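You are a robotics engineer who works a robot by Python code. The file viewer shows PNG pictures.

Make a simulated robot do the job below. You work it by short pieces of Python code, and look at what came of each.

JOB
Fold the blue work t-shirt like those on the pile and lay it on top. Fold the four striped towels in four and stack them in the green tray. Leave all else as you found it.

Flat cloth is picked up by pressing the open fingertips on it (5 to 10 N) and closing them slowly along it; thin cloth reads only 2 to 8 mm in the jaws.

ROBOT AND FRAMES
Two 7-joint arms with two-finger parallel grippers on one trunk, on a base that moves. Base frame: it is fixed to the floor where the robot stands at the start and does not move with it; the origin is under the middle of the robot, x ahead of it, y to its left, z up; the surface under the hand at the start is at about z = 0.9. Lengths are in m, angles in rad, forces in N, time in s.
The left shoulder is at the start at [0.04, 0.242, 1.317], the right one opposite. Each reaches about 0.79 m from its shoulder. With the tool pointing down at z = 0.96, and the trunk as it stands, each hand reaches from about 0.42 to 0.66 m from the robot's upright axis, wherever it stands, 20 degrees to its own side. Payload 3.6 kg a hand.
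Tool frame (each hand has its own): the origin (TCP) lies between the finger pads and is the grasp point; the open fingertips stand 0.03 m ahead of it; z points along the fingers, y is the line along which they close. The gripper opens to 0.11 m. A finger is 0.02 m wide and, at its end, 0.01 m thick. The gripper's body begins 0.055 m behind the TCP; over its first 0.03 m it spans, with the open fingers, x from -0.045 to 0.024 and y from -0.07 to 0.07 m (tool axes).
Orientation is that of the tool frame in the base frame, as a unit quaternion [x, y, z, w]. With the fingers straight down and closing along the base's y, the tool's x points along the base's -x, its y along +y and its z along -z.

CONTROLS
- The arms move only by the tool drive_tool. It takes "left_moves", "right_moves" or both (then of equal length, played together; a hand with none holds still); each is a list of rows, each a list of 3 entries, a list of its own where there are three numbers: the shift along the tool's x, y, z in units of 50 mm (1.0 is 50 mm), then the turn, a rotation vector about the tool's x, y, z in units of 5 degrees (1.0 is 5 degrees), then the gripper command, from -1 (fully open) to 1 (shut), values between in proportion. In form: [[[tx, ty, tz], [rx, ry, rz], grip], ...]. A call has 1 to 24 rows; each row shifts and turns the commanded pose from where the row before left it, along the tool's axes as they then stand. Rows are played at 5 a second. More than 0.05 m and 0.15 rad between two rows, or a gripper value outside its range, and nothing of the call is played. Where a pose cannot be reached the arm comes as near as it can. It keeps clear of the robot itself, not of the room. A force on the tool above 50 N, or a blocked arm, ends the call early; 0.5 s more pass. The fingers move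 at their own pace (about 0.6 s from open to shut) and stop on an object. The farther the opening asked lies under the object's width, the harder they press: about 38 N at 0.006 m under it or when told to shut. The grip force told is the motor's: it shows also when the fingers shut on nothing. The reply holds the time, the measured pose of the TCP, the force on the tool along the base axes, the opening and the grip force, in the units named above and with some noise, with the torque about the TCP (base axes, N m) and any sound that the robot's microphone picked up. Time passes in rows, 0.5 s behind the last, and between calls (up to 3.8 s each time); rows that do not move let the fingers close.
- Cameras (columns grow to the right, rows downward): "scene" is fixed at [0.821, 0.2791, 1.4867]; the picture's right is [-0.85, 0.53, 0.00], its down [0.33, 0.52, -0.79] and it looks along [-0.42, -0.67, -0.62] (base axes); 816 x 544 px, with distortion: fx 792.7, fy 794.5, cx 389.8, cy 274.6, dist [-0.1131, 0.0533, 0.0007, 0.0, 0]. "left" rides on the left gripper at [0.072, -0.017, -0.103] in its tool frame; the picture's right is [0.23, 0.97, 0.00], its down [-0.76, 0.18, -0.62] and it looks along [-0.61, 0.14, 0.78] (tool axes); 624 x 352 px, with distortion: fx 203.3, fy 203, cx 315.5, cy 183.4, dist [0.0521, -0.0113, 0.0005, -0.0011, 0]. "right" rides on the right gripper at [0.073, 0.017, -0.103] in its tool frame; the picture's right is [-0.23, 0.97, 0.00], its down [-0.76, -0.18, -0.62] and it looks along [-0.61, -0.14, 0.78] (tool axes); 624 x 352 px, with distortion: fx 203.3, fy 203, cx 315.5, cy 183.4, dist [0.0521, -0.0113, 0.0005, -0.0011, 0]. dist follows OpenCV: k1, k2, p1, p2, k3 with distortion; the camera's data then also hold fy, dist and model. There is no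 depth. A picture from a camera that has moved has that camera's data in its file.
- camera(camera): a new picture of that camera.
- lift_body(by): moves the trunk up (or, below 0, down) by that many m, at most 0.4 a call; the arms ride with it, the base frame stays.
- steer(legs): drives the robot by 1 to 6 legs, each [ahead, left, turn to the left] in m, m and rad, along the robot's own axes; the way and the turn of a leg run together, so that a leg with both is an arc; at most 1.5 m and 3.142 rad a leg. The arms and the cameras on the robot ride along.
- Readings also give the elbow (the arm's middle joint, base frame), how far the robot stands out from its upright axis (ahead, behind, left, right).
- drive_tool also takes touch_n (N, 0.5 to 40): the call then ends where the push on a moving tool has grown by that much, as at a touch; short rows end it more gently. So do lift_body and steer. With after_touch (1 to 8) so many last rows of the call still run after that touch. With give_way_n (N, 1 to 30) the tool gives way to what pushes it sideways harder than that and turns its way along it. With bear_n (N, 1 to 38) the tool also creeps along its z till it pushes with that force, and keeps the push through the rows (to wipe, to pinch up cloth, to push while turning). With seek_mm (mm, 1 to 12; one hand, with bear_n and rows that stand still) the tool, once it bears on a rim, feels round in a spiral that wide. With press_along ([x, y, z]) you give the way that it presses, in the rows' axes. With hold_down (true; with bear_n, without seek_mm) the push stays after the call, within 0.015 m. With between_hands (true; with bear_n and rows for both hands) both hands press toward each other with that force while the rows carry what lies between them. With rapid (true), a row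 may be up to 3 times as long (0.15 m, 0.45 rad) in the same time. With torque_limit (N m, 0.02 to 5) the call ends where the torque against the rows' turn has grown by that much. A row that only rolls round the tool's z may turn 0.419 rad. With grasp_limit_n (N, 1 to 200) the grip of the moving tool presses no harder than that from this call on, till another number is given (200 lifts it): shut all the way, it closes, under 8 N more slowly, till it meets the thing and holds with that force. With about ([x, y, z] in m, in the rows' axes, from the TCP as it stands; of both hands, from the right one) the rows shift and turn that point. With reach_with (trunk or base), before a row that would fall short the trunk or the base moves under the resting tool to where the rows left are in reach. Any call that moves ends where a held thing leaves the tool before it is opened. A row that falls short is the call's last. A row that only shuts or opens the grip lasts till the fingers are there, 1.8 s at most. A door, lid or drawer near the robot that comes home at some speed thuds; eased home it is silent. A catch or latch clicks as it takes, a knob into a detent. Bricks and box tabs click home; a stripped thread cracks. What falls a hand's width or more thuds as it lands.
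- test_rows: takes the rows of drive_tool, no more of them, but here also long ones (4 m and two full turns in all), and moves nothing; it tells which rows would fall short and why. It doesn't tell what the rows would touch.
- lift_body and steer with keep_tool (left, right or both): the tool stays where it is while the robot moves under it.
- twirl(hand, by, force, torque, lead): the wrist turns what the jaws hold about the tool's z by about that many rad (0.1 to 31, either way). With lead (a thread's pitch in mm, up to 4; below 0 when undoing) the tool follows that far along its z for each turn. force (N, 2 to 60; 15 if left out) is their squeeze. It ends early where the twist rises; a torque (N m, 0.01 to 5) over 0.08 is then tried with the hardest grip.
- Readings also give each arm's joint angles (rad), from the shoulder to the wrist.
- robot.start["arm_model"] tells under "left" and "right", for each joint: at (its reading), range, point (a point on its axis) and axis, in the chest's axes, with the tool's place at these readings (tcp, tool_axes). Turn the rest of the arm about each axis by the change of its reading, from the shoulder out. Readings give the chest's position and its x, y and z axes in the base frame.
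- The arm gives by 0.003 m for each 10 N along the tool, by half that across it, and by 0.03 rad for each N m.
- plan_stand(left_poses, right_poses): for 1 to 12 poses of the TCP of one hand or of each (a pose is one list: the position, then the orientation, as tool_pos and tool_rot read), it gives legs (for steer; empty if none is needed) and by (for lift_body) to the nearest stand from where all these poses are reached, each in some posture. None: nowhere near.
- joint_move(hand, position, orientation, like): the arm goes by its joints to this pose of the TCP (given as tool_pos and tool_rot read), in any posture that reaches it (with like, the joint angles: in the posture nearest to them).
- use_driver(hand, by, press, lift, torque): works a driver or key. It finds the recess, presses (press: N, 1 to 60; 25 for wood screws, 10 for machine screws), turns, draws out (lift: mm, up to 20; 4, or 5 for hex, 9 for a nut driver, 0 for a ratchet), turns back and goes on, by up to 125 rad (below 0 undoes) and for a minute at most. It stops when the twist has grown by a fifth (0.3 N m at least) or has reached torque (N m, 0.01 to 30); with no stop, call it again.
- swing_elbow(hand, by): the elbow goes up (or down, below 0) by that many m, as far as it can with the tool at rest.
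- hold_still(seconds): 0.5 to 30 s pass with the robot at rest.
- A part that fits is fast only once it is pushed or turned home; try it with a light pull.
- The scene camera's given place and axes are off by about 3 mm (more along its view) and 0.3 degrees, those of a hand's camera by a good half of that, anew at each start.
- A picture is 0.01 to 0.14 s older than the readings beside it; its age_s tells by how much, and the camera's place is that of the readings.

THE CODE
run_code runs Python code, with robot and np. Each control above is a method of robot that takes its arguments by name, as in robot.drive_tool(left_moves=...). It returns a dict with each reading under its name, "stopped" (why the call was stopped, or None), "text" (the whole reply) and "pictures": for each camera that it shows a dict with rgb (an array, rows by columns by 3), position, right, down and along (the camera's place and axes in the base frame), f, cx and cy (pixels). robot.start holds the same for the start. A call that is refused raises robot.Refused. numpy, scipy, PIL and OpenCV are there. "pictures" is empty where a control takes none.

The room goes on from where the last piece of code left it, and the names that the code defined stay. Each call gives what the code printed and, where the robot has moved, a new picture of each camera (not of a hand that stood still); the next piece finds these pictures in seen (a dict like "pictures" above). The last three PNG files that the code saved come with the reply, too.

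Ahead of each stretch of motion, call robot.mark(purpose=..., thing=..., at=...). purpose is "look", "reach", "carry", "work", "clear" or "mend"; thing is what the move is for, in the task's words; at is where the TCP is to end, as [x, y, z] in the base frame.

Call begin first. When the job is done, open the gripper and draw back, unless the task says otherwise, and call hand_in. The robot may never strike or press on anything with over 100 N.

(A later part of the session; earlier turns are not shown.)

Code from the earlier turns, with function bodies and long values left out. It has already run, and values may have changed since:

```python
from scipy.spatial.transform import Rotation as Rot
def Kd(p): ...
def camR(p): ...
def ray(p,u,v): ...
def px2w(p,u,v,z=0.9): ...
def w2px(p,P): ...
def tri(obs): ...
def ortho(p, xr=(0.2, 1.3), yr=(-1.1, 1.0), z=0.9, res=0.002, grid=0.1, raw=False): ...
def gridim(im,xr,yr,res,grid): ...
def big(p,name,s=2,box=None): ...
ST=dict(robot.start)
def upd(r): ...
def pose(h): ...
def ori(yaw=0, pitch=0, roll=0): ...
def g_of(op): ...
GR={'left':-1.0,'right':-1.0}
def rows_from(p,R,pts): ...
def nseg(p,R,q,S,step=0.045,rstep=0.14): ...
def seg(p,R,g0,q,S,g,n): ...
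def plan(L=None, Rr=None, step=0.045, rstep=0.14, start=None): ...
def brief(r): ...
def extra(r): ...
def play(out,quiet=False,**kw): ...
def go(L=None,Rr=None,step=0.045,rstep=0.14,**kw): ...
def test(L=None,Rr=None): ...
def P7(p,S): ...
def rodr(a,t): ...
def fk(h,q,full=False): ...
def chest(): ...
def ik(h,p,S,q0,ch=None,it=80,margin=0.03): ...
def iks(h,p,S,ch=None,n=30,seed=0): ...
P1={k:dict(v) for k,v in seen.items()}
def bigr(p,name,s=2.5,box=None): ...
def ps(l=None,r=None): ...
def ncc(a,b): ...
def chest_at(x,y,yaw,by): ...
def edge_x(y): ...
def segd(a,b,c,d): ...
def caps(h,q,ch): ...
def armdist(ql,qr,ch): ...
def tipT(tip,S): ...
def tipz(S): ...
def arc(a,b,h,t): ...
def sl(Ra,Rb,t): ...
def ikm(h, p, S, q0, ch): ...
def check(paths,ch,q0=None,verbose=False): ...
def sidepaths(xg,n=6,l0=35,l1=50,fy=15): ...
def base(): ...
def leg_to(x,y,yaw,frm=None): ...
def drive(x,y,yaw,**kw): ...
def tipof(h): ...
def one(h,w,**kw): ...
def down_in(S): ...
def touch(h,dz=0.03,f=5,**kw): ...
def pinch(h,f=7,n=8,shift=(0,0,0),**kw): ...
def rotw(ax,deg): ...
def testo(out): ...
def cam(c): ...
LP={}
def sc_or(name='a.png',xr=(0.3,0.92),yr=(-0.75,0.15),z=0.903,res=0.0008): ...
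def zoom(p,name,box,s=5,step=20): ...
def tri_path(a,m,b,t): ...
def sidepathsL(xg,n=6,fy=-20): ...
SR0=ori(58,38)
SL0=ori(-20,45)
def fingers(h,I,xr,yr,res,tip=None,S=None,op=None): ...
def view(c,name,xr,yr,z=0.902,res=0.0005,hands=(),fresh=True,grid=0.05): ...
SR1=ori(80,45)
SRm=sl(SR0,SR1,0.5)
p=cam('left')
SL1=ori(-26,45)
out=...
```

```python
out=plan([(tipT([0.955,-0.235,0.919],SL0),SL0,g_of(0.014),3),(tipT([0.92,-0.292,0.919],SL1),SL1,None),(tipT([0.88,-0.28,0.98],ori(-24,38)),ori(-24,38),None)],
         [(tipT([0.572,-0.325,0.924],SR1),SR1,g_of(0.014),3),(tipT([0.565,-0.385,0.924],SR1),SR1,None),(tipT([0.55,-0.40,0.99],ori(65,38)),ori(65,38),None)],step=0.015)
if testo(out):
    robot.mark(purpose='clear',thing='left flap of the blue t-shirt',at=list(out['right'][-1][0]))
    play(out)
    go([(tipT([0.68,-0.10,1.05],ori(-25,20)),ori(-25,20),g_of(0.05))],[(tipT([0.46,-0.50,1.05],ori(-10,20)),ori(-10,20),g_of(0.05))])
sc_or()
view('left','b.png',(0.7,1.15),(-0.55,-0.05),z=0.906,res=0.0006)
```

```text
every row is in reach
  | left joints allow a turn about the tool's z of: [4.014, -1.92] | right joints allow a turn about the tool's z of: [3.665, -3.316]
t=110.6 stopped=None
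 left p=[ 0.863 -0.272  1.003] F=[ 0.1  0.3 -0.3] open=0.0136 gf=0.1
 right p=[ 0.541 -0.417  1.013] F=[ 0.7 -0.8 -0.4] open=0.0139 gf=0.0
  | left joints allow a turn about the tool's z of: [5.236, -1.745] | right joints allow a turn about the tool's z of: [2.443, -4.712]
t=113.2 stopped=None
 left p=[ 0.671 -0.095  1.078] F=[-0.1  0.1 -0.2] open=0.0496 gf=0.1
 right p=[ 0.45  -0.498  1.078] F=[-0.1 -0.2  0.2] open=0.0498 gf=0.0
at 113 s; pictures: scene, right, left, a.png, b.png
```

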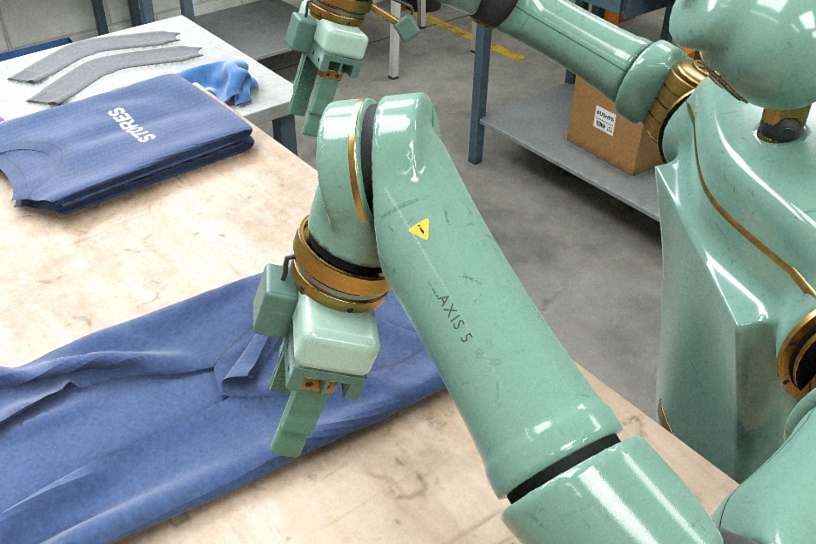

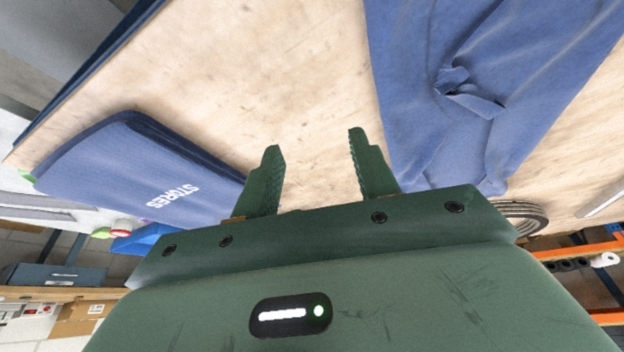

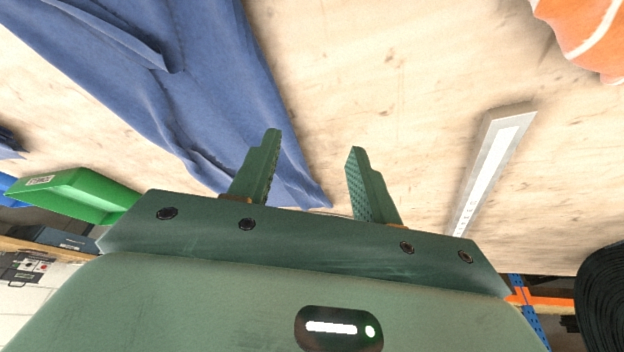

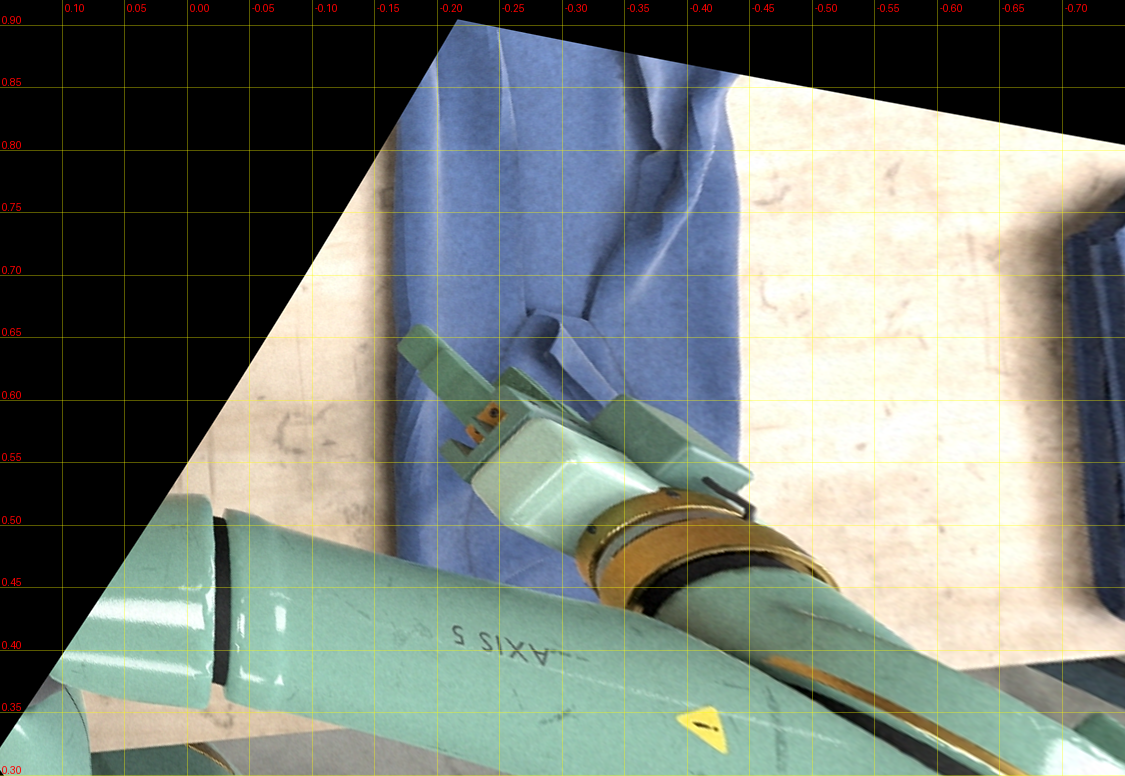

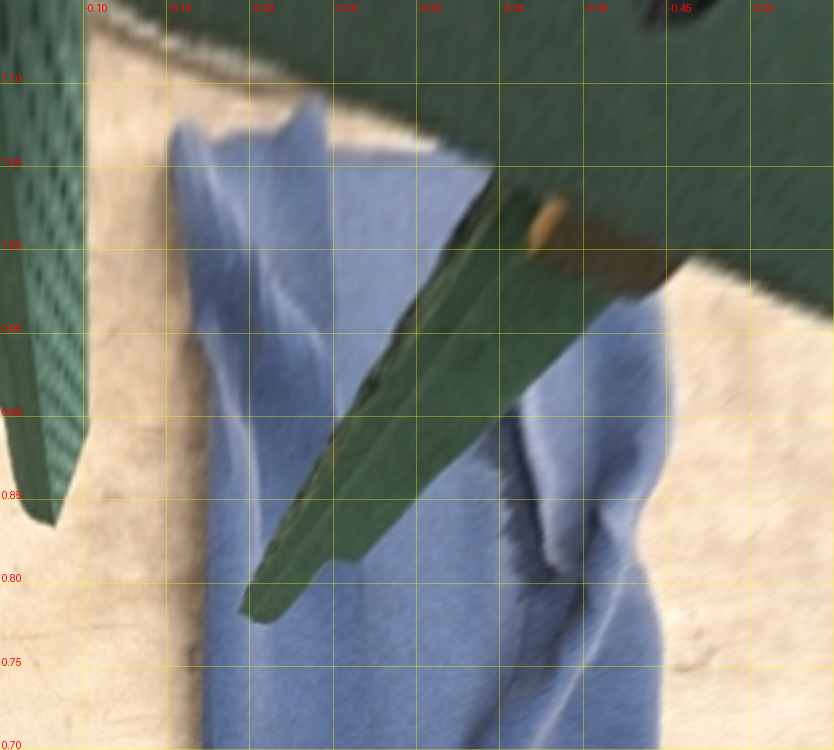

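```python
sc=P1['scene']
leg=px2w(sc,476,163,0);print('leg',leg)
for z in (0.15,0.2,0.25): print(z,px2w(sc,483,123,z),px2w(sc,756,275,z))
print([px2w(sc,*uv,0.9) for uv in((300,160),(420,246),(560,352),(760,503))])
TH=5.0
RT=Rot.from_euler('z',TH,degrees=True);OT=np.array([0.353,-0.305,0])
def T(x,y,z): return OT+RT.apply([x,y,0])+[0,0,z]
def Tinv(p): return RT.inv().apply(np.array(p)-OT)
def oriH(side,pitch):
    # closing direction in the vertical plane; camera on the given side (+1 left, -1 right); pitch 90 = level, pointing ahead
    return RT*Rot.from_euler('y',-pitch,degrees=True)*ori(-90*side)
for side in(1,-1):
  for by in(-0.1,-0.2):
    b=T(-0.60,0,0);ch=chest_at(b[0],b[1],TH,by)
    pa={}
    for h,sg in(('left',1),('right',-1)):
        s=side*sg
        pa[h]=[(tipT(T(*x),oriH(s,pt)),oriH(s,pt)) for x,pt in(((0.14,0.107*sg,0.91),35),((0.04,0.107*sg,0.91),35),((-0.08,0.107*sg,0.93),65),((-0.06,0.107*sg,0.90),85),((-0.005,0.107*sg,0.9),85),((-0.05,0.107*sg,1.05),70),((-0.14,0.107*sg,1.22),50),((-0.03,0.107*sg,1.21),35),((0.1,0.107*sg,1.09),30))]
    print(side,by,check(pa,ch,{h:np.array([1.0,0.6,-1.0,1.4,1.3,-1.3,1.2-1.57*side]) for h in pa},verbose=(by==-0.1)))
```

```text
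leg [-0.821 -1.734  0.   ]
0.15 [-0.853 -1.75   0.15 ] [-0.956 -0.624  0.15 ]
0.2 [-0.79  -1.674  0.2  ] [-0.89  -0.591  0.2  ]
0.25 [-0.728 -1.598  0.25 ] [-0.823 -0.557  0.25 ]
[array([ 0.389, -0.661,  0.9  ]), array([ 0.359, -0.386,  0.9  ]), array([ 0.339, -0.146,  0.9  ]), array([0.317, 0.101, 0.9  ])]
0 left [ 1.353  0.127 -1.234  0.803  1.06  -1.227 -0.488] 0.0001
0 right [ 1.353  0.128 -1.234  0.803  1.061 -1.228 -0.488] 0.0001
1 left [ 1.262  0.406 -1.318  1.486  1.074 -1.535 -0.029] 0.0
1 right [ 1.262  0.406 -1.318  1.487  1.074 -1.535 -0.029] 0.0
2 left [ 1.008  0.597 -1.521  2.121  0.341 -1.832  0.548] 0.0
2 right [ 1.008  0.597 -1.521  2.121  0.342 -1.833  0.549] 0.0
3 left [ 0.954  0.531 -1.711  1.833 -0.202 -1.743  0.809] 0.0002
3 right [ 0.953  0.531 -1.71   1.833 -0.202 -1.743  0.809] 0.0002
4 left [ 1.059  0.478 -1.732  1.663 -0.173 -1.6    0.824] 0.0002
4 right [ 1.059  0.478 -1.732  1.664 -0.173 -1.6    0.824] 0.0002
5 left [ 1.235  0.598 -1.41   2.224  0.615 -1.974  0.514] 0.0
5 right [ 1.235  0.598 -1.41   2.224  0.616 -1.975  0.514] 0.0
6 left [ 1.927  0.554 -1.207  2.304  2.095 -2.464  0.959] 0.0
6 right [ 1.927  0.554 -1.207  2.305  2.096 -2.464  0.959] 0.0
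7 left [ 1.808  0.439 -1.131  1.727  1.977 -2.302  0.4  ] 0.0001
7 right [ 1.808  0.439 -1.13   1.727  1.978 -2.302  0.4  ] 0.0001
8 left [ 1.595  0.221 -1.105  1.101  1.476 -1.849 -0.24 ] 0.0
8 right [ 1.595  0.222 -1.104  1.101  1.477 -1.849 -0.24 ] 0.0
1 -0.1 ({'left': 0.0002, 'right': 0.0002}, 0.114, 1.019, 0.21)
1 -0.2 ({'left': 0.0001, 'right': 0.0001}, 0.114, 0.958, 0.13)
0 left [ 1.353  0.127 -1.234  0.802  1.06  -1.227  2.653] 0.0001
0 right [ 1.353  0.127 -1.234  0.803  1.061 -1.228  2.653] 0.0001
1 left [ 1.051  0.318 -0.99   1.486  0.944 -1.688  2.97 ] 0.0
1 right [ 1.051  0.319 -0.99   1.486  0.945 -1.688  2.97 ] 0.0
2 left [ 0.4    0.368 -0.843  2.12   0.006 -1.546  2.972] 0.0
2 right [ 0.4    0.369 -0.843  2.121  0.006 -1.547  2.972] 0.0
3 left [ 0.105  0.147 -0.592  1.832 -0.919 -0.766  2.972] 0.0
3 right [ 0.105  0.147 -0.592  1.833 -0.919 -0.766  2.972] 0.0
4 left [ 0.262  0.117 -0.573  1.663 -0.874 -0.724  2.972] 0.0002
4 right [ 0.261  0.118 -0.573  1.663 -0.873 -0.724  2.972] 0.0002
5 left [ 0.635  0.307 -0.772  2.224  0.264 -1.815  2.934] 0.0
5 right [ 0.635  0.307 -0.771  2.224  0.265 -1.815  2.934] 0.0
6 left [ 0.814 -0.371 -0.387  2.346  0.732 -2.832  2.833] 0.073
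6 right [ 0.814 -0.371 -0.386  2.346  0.733 -2.832  2.832] 0.0731
7 left [ 1.212 -0.371 -0.079  1.669  0.912 -2.832  2.882] 0.0529
7 right [ 1.212 -0.371 -0.078  1.669  0.912 -2.832  2.882] 0.053
8 left [ 1.429  0.094 -0.719  1.101  1.231 -2.06   2.842] 0.0
8 right [ 1.429  0.094 -0.718  1.101  1.231 -2.061  2.841] 0.0
-1 -0.1 ({'left': 0.073, 'right': 0.0731}, 0.01, 0.905, 0.03)
-1 -0.2 ({'left': 0.1361, 'right': 0.1362}, -0.019, 0.823, 0.03)
at 113 s; pictures: none, as the robot has not moved
```

```python
robot.mark(purpose='reach',thing='shoulders of the blue t-shirt',at=list(T(0.12,0.107,0.95)))
b=T(-0.60,0,0);drive(b[0],b[1],TH)
r=upd(robot.lift_body(by=0.15,keep_tool='both'));brief(r);extra(r);print(ST['chest position'],ST['trunk travel left (down, up)'])
sc_or()
```

```text
t=116.9 stopped=None
 left p=[ 0.291 -0.068  1.078] F=[-0.3  0.2 -0.1] open=0.0496 gf=0.0
 right p=[ 0.358 -0.523  1.078] F=[ 0.2 -0.1  0.3] open=0.0498 gf=0.0
 base [-0.244 -0.352] 5.3
t=119.8 stopped=None
 left p=[ 0.291 -0.068  1.078] F=[-0.4 -0.1  0. ] open=0.0496 gf=0.0
 right p=[ 0.358 -0.523  1.078] F=[ 0.3  0.  -0.1] open=0.0498 gf=0.0
[-0.2004, -0.3517, 1.2146] [-0.33, 0.433]
at 120 s; pictures: scene, right, left, a.png
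```

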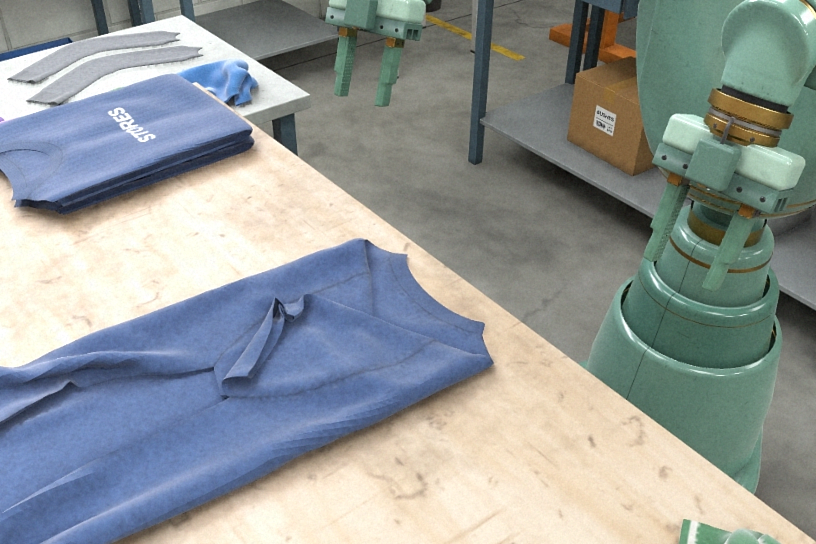

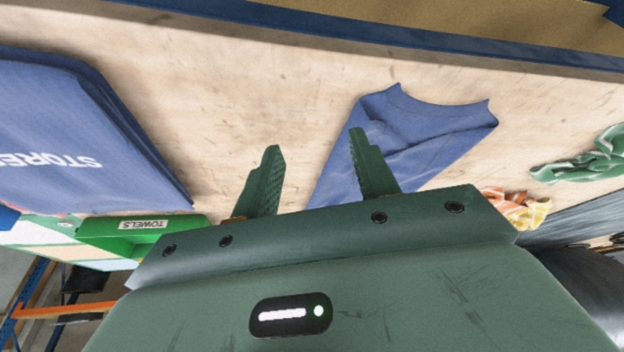

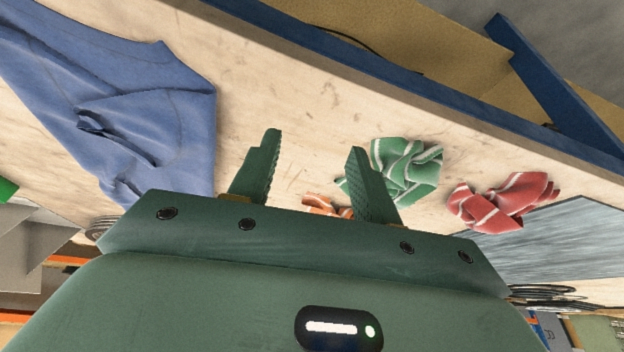

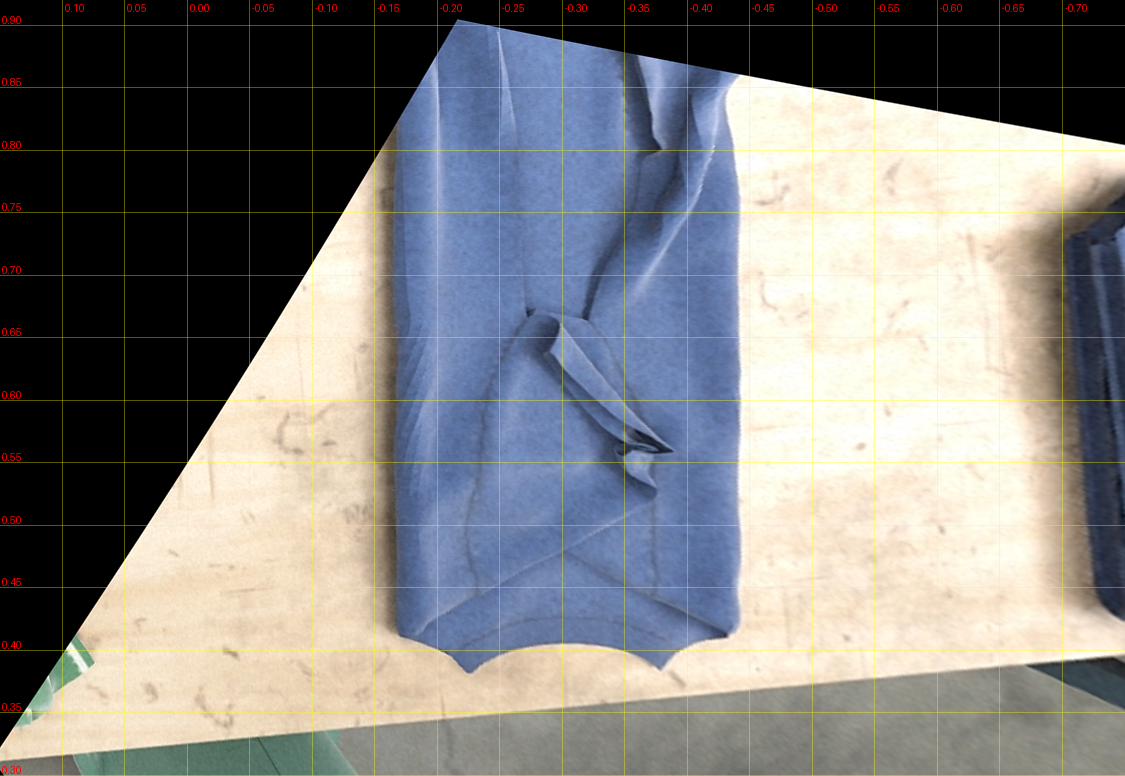

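```python
HL=oriH(1,35);HR=oriH(-1,35)
out=plan([(tipT([0.48,-0.197,0.96],HL),HL,1),(tipT([0.48,-0.197,0.922],HL),HL,1)],[(tipT([0.485,-0.407,0.96],HR),HR,1),(tipT([0.485,-0.407,0.922],HR),HR,1)])
if testo(out):
    play(out)
    touch('left',0.025,3,quiet=True);touch('right',0.025,3,quiet=True);tl=tipof('left');tr=tipof('right');print(tl,tr)
    robot.mark(purpose='work',thing='slide the shoulders of the blue t-shirt over the table edge',at=list(tipT(tl+[-0.102,-0.006,0],HL)))
    go([(tipT(tl+[-0.102,-0.006,0],HL),HL,1)],[(tipT(tr+[-0.085,-0.007,0],HR),HR,1)],step=0.015,bear_n=4)
sc_or(xr=(0.2,0.92))
```

```text
every row is in reach
  | left joints allow a turn about the tool's z of: [2.618, -3.665] | right joints allow a turn about the tool's z of: [4.189, -2.618]
t=123.2 stopped=None
 left p=[ 0.463 -0.199  0.947] F=[-0.4  0.  -0.3] open=0.0000 gf=27.8
 right p=[ 0.468 -0.41   0.947] F=[ 0.3 -0.2  0. ] open=0.0000 gf=29.6
[ 0.48  -0.196  0.909] [ 0.486 -0.408  0.909]
  | left joints allow a turn about the tool's z of: [3.142, -3.84] | right joints allow a turn about the tool's z of: [4.014, -3.142]
t=128.2 stopped=None
 left p=[ 0.375 -0.203  0.931] F=[ 7.3  0.5 30.3] open=0.0000 gf=27.1
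 right p=[ 0.394 -0.415  0.933] F=[ 6.9  0.6 27.9] open=0.0000 gf=29.7
at 129 s; pictures: scene, right, left, a.png
```

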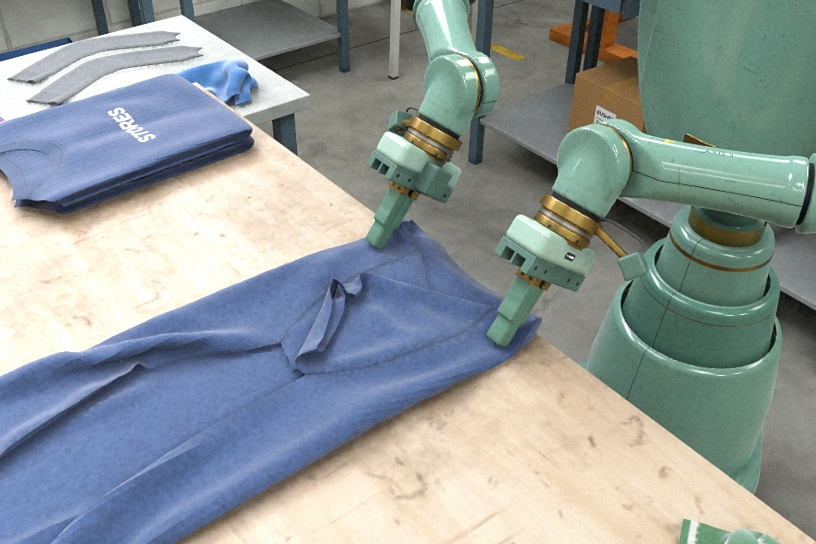

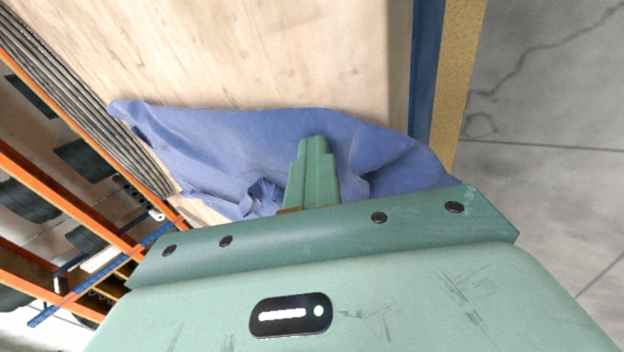

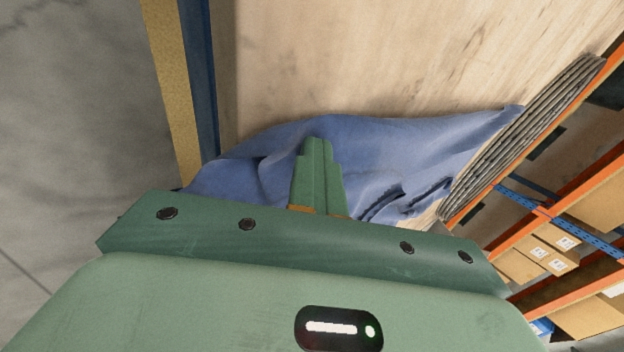

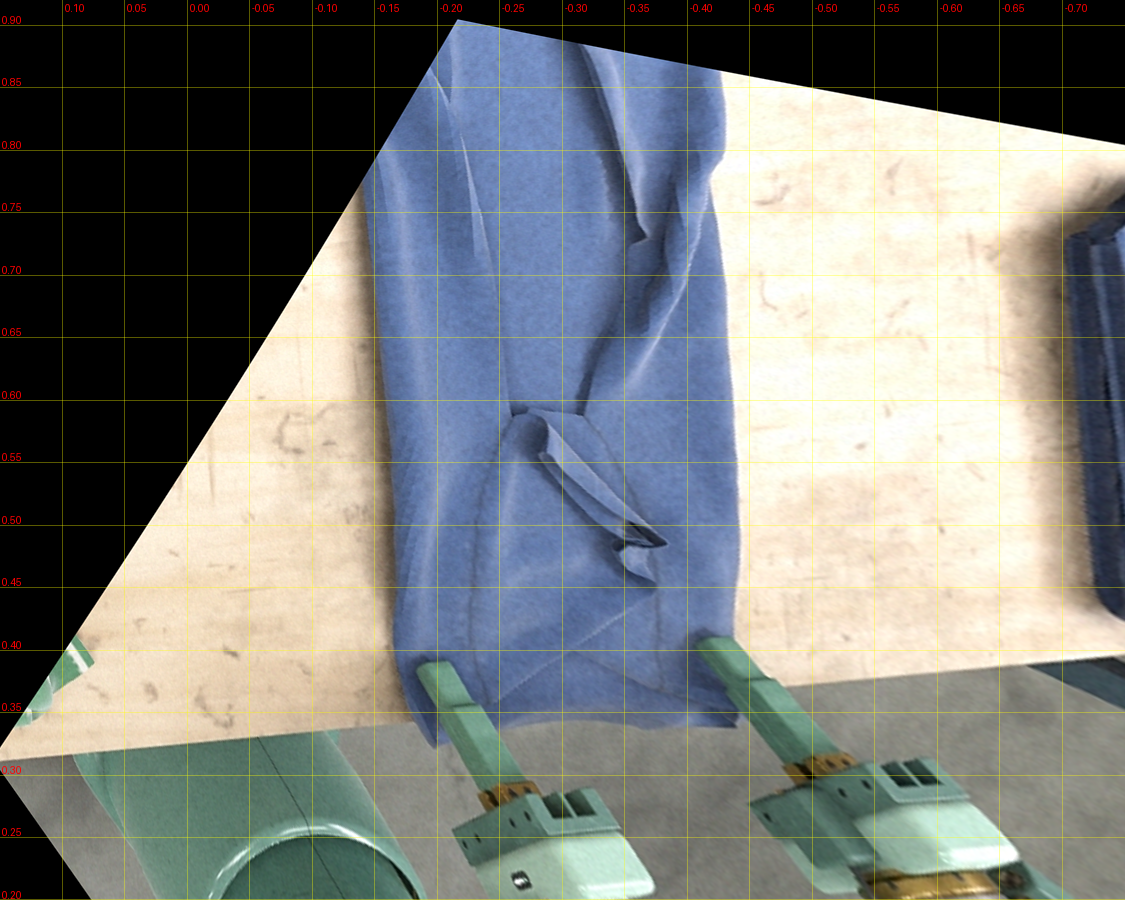

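```python
r=robot.camera(camera='left');print(r['text'])
print(tipof('left'),tipof('right'),GR)
zoom(cam('scene'),'a.png',(330,190,600,400),4)
zoom(cam('left'),'b.png',(130,60,430,230),4)
zoom(cam('right'),'c.png',(200,60,500,230),4)
```

```text
taken
[ 0.393 -0.202  0.908] [ 0.412 -0.414  0.909] {'left': np.float64(1.0), 'right': np.float64(1.0)}
at 129 s; pictures: a.png, b.png, c.png
```

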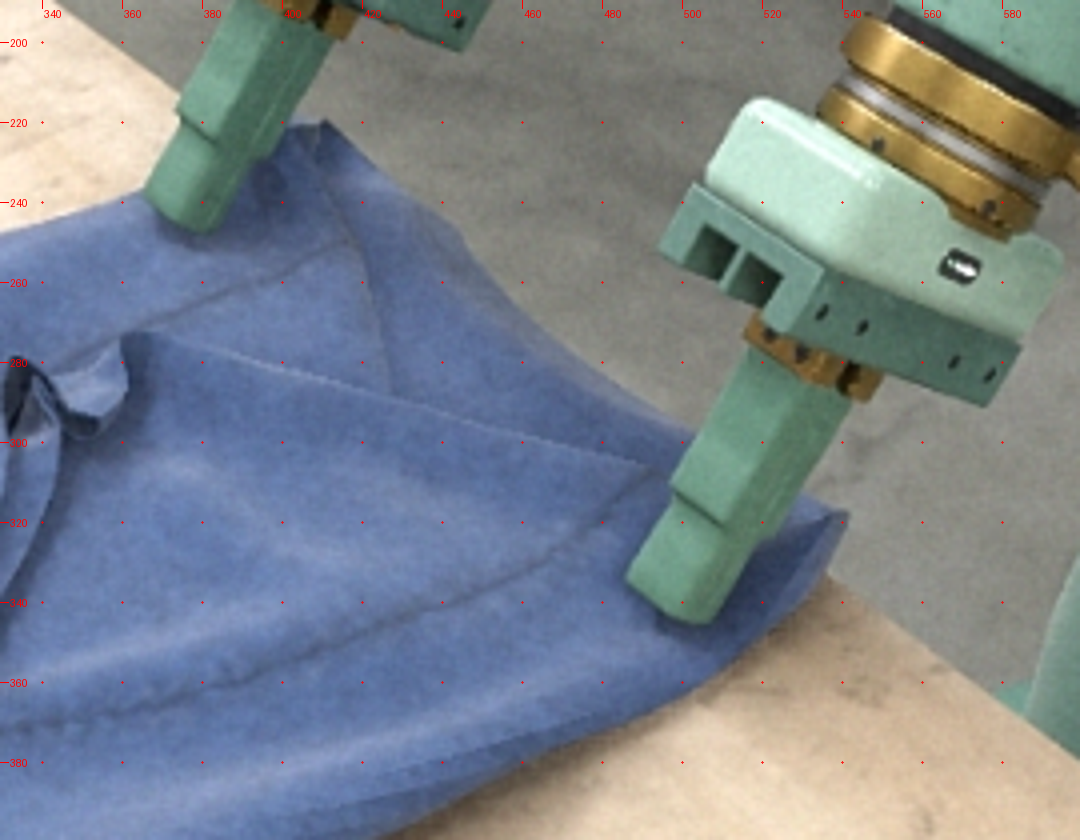

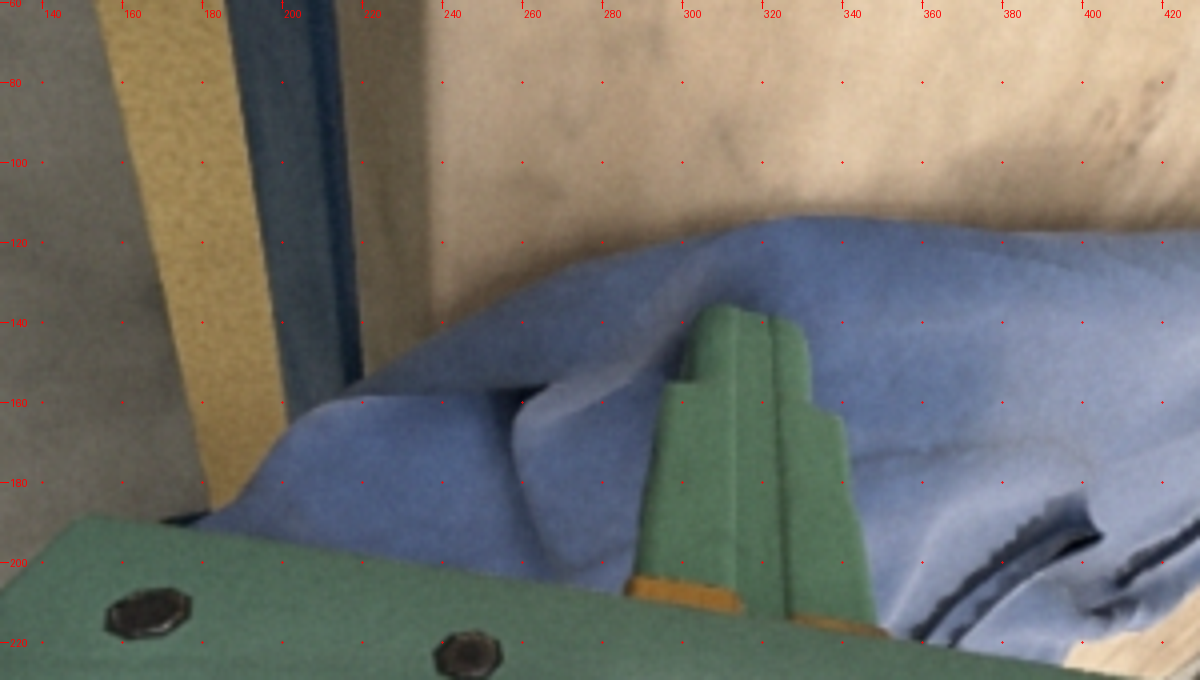

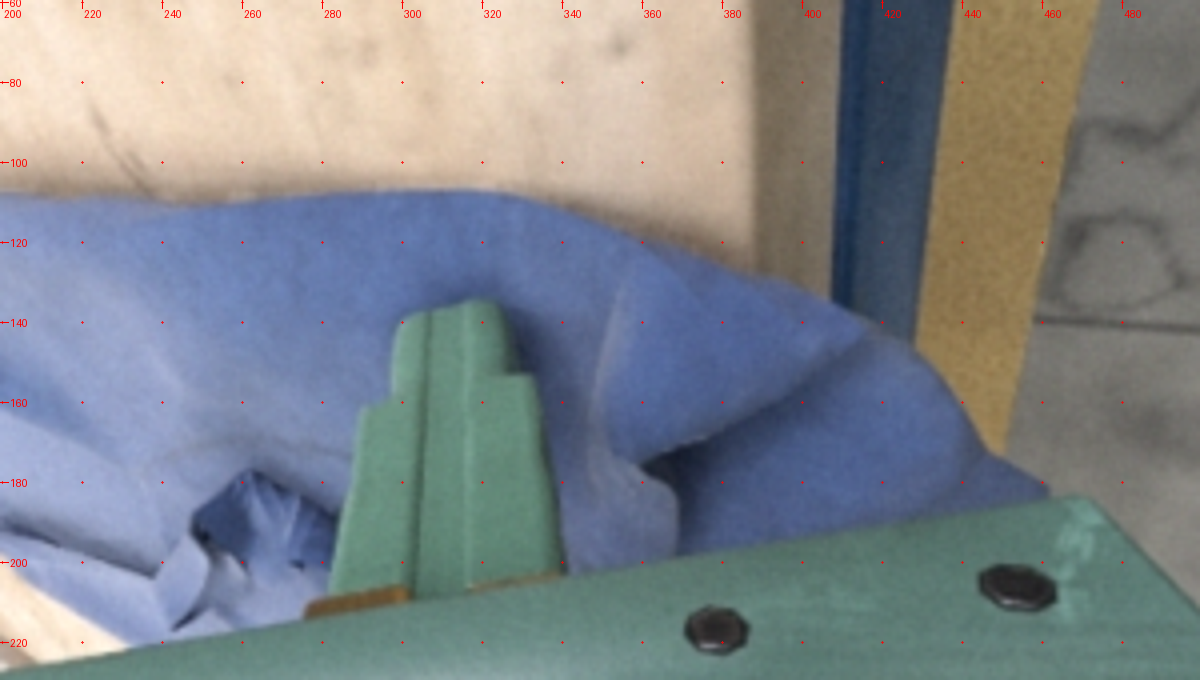

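```python
tl=tipof('left');tr=tipof('right');d=RT.apply([-0.02,0,0])
go([(tipT(tl+d,HL),HL,1)],[(tipT(tr+d,HR),HR,1)],step=0.007)
print(Tinv(tipof('left')),Tinv(tipof('right')))
```

```text
| left joints allow a turn about the tool's z of: [3.142, -3.84] | right joints allow a turn about the tool's z of: [3.84, -3.142]
t=129.7 stopped=None
 left p=[ 0.356 -0.205  0.932] F=[ 7.3  1.  27.5] open=0.0000 gf=27.0
 right p=[ 0.375 -0.417  0.933] F=[ 7.1  0.7 25.1] open=0.0000 gf=29.0
[0.029 0.099 0.907] [ 0.029 -0.114  0.909]
at 130 s; pictures: scene, right, left
```

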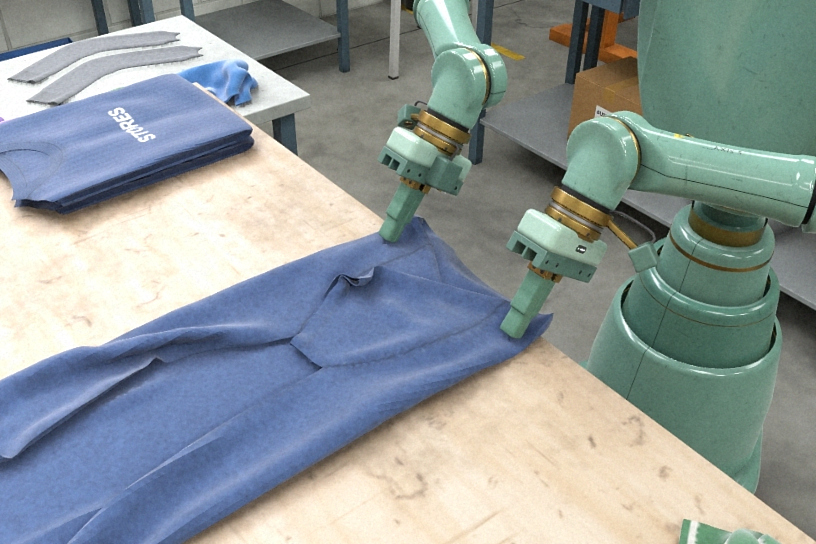

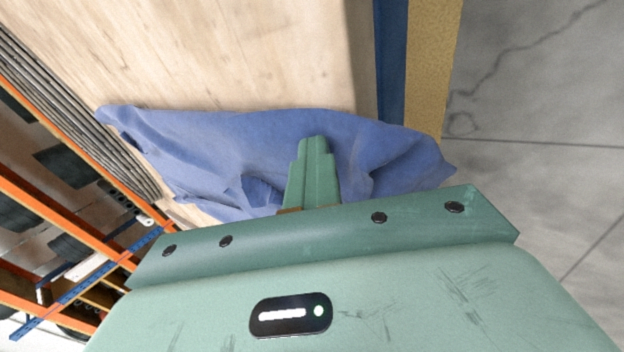

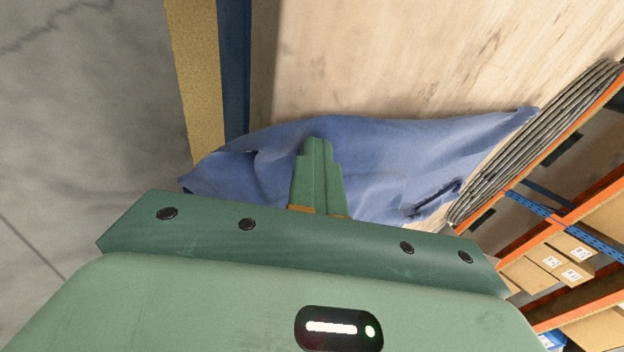

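```python
def WT(x,y,z,pt,g,side): 
    S=oriH(side,pt);return (tipT(T(x,y,z),S),S,g)
def both(seq,yl=0.102,yr=-0.112):
    return [WT(x,yl,z,pt,g,1) for x,z,pt,g in seq],[WT(x,yr,z,pt,g,-1) for x,z,pt,g in seq]
robot.mark(purpose='reach',thing='overhanging shoulders of the blue t-shirt',at=list(T(-0.035,0.102,0.9)))
out=plan(*both([(0.02,0.965,42,1),(-0.085,0.965,68,g_of(0.02)),(-0.10,0.897,86,g_of(0.08))]))
if testo(out): play(out)
zoom(cam('scene'),'a.png',(330,150,620,400),4)
```

```text
every row is in reach
  | left joints allow a turn about the tool's z of: [4.887, -3.316] | right joints allow a turn about the tool's z of: [3.316, -4.712]
t=132.3 stopped=None
 left p=[ 0.212 -0.215  0.889] F=[-0.4  0.4 -0.2] open=0.0799 gf=0.1
 right p=[ 0.231 -0.428  0.89 ] F=[ 0.5 -0.4 -0.7] open=0.0799 gf=0.1
at 132 s; pictures: scene, right, left, a.png
```

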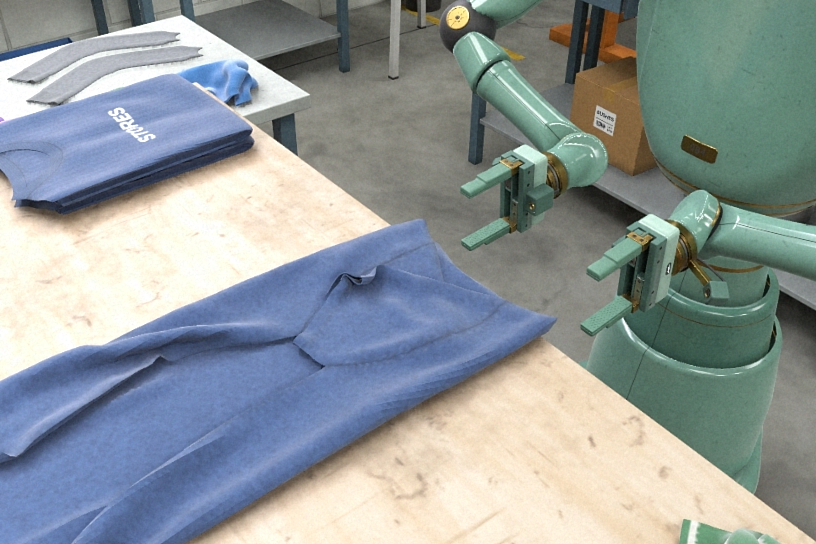

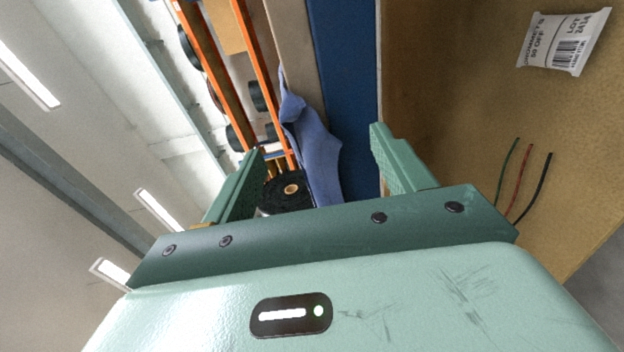

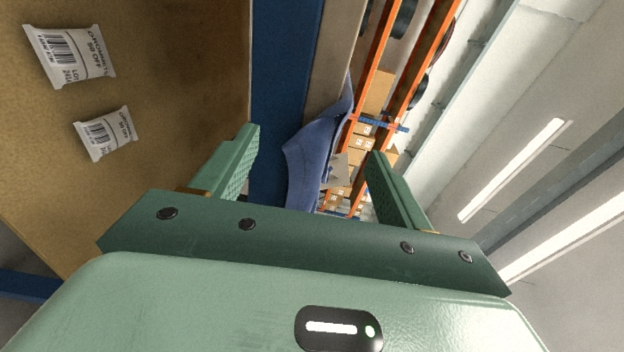

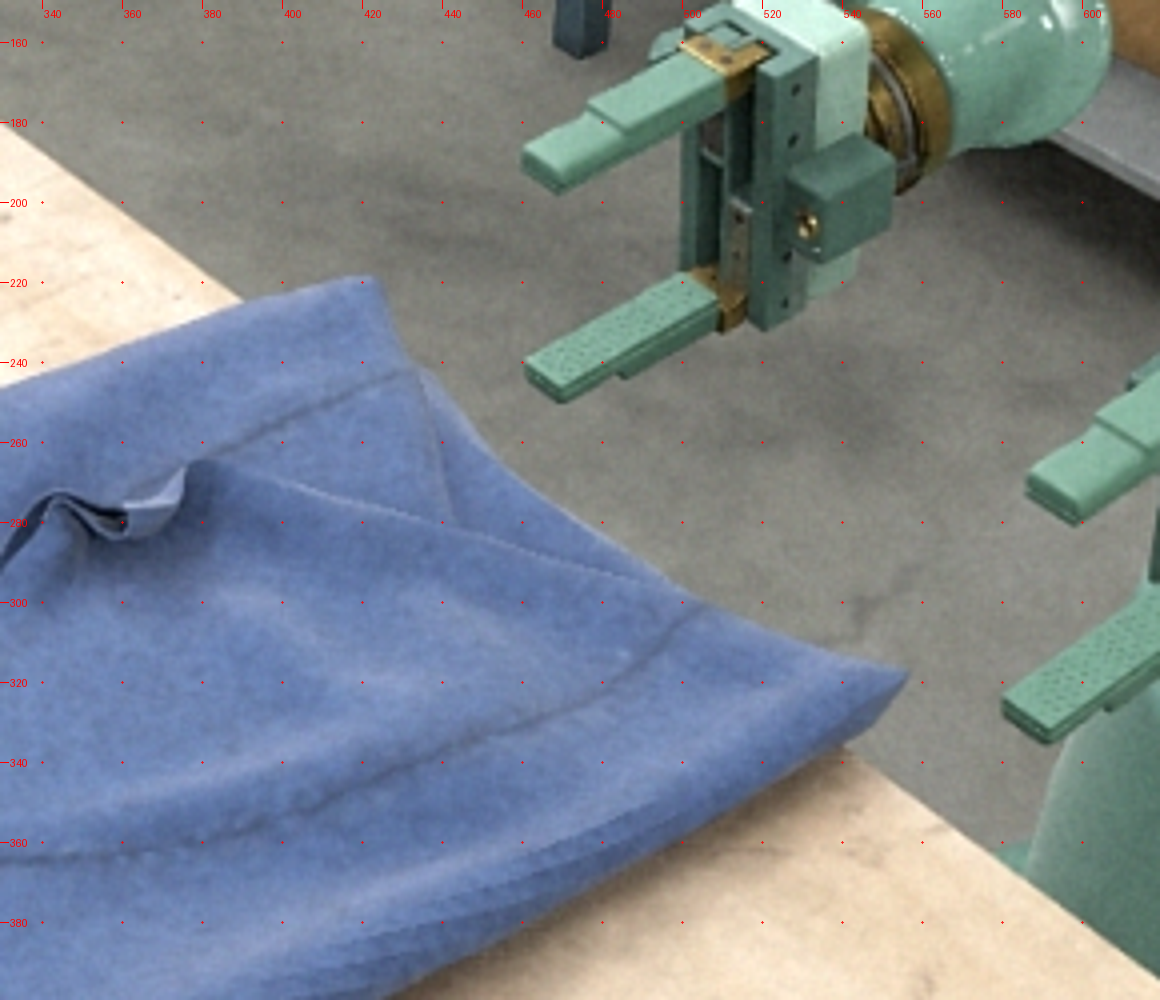

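```python
L_=cam('left');R_=cam('right');S_=LP['scene']
zoom(L_,'a.png',(230,40,410,230),5);zoom(R_,'b.png',(230,40,410,230),5)
print(Tinv(tipof('left')),Tinv(tipof('right')))
def px2plane(p,u,v,xp):
    o=Tinv(p['position']);d=RT.inv().apply(ray(p,u,v));return o+d*(xp-o[0])/d[0]
print('edge',px2plane(L_,366,0,0),px2plane(L_,352,60,0),px2plane(R_,263,0,0),px2plane(R_,277,60,0))
for a in ([(S_,556,318),(L_,353,108)],[(S_,422,219),(R_,282,120)]):
    X,e=tri(a);print(Tinv(X),e)
```

```text
[-0.103  0.102  0.886] [-0.102 -0.112  0.887]
edge [0.    0.195 0.897] [0.    0.152 0.9  ] [ 0.    -0.205  0.901] [ 0.    -0.162  0.904]
[-0.032  0.121  0.909] [3.202666267256453, 3.8930321067062126]
[-0.029 -0.114  0.914] [0.9060796545327882, 1.262272485580779]
at 132 s; pictures: a.png, b.png
```

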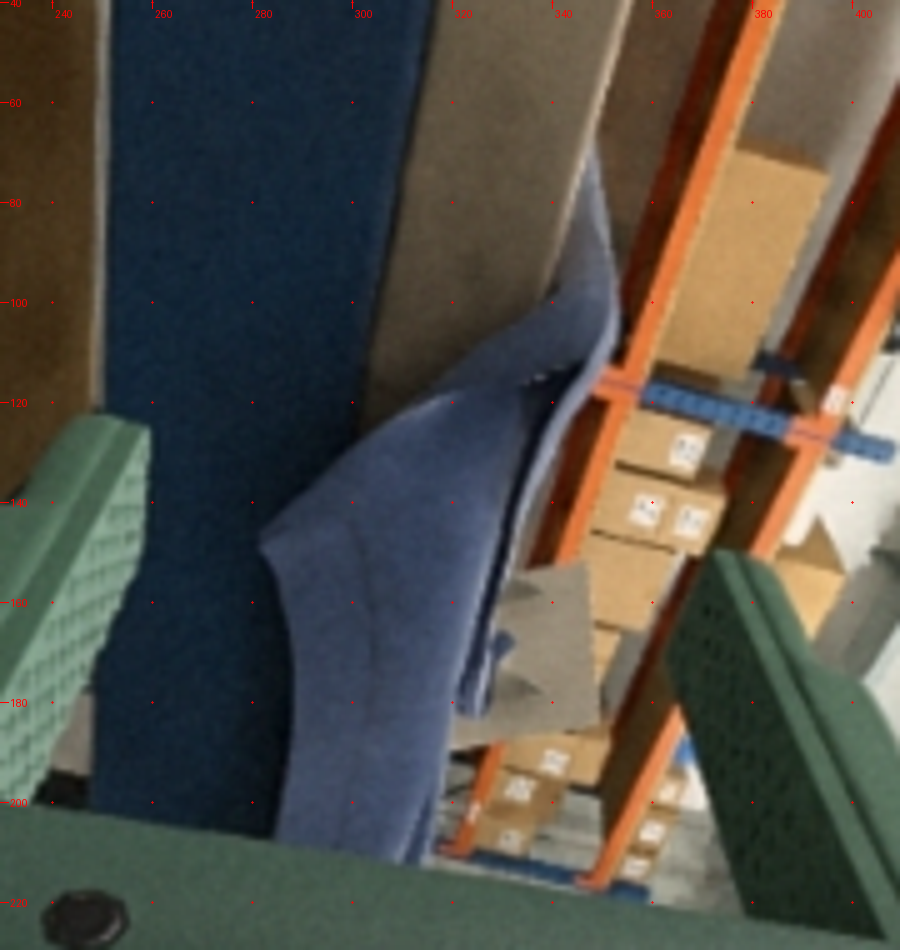

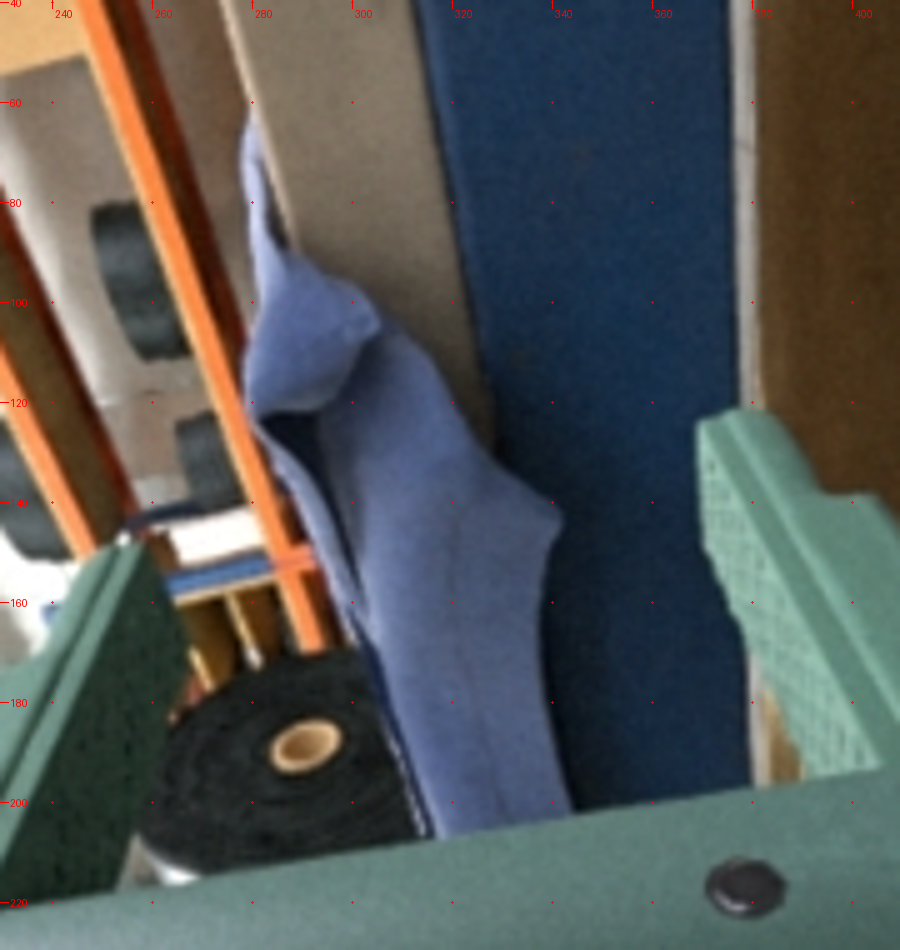

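```python
go(*both([(-0.03,0.897,86,g_of(0.09))],0.105,-0.112),quiet=True)
go(*both([(-0.003,0.899,86,g_of(0.09))],0.105,-0.112),step=0.01,touch_n=3)
print(Tinv(tipof('left')),Tinv(tipof('right')))
go(*[[(w[0][0],w[0][1],1.0,6),(None,None,1.0,2)] for w in both([(-0.004,0.904,86,1)],0.105,-0.112)])
zoom(cam('scene'),'a.png',(330,150,620,400),4)
```

```text
| left joints allow a turn about the tool's z of: [4.538, -3.316] | right joints allow a turn about the tool's z of: [3.491, -4.538] | stopped in row 3 (left hand): the force on the tool changed by as much as was asked; the commanded pose now lies on the row's line, as far along as the tool got
t=135.0 stopped=stopped in row 3 (left hand): the force on the tool changed by as much as was asked; the commanded pose now lies on the row's line, as far along as the tool got
 left p=[ 0.31  -0.204  0.901] F=[-2.2  0.4  0.7] open=0.0897 gf=0.1
 right p=[ 0.327 -0.42   0.9  ] F=[ 0.6 -0.6 -0.5] open=0.0899 gf=0.1
[-0.004  0.105  0.899] [-0.006 -0.112  0.898]
  | left joints allow a turn about the tool's z of: [4.538, -3.316] | right joints allow a turn about the tool's z of: [3.491, -4.538]
t=137.0 stopped=None
 left p=[ 0.309 -0.203  0.906] F=[-2.1  0.4 -1.3] open=0.0048 gf=12.5
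 right p=[ 0.329 -0.419  0.906] F=[ 0.9 -1.1  1.5] open=0.0043 gf=38.1
at 137 s; pictures: scene, right, left, a.png
```

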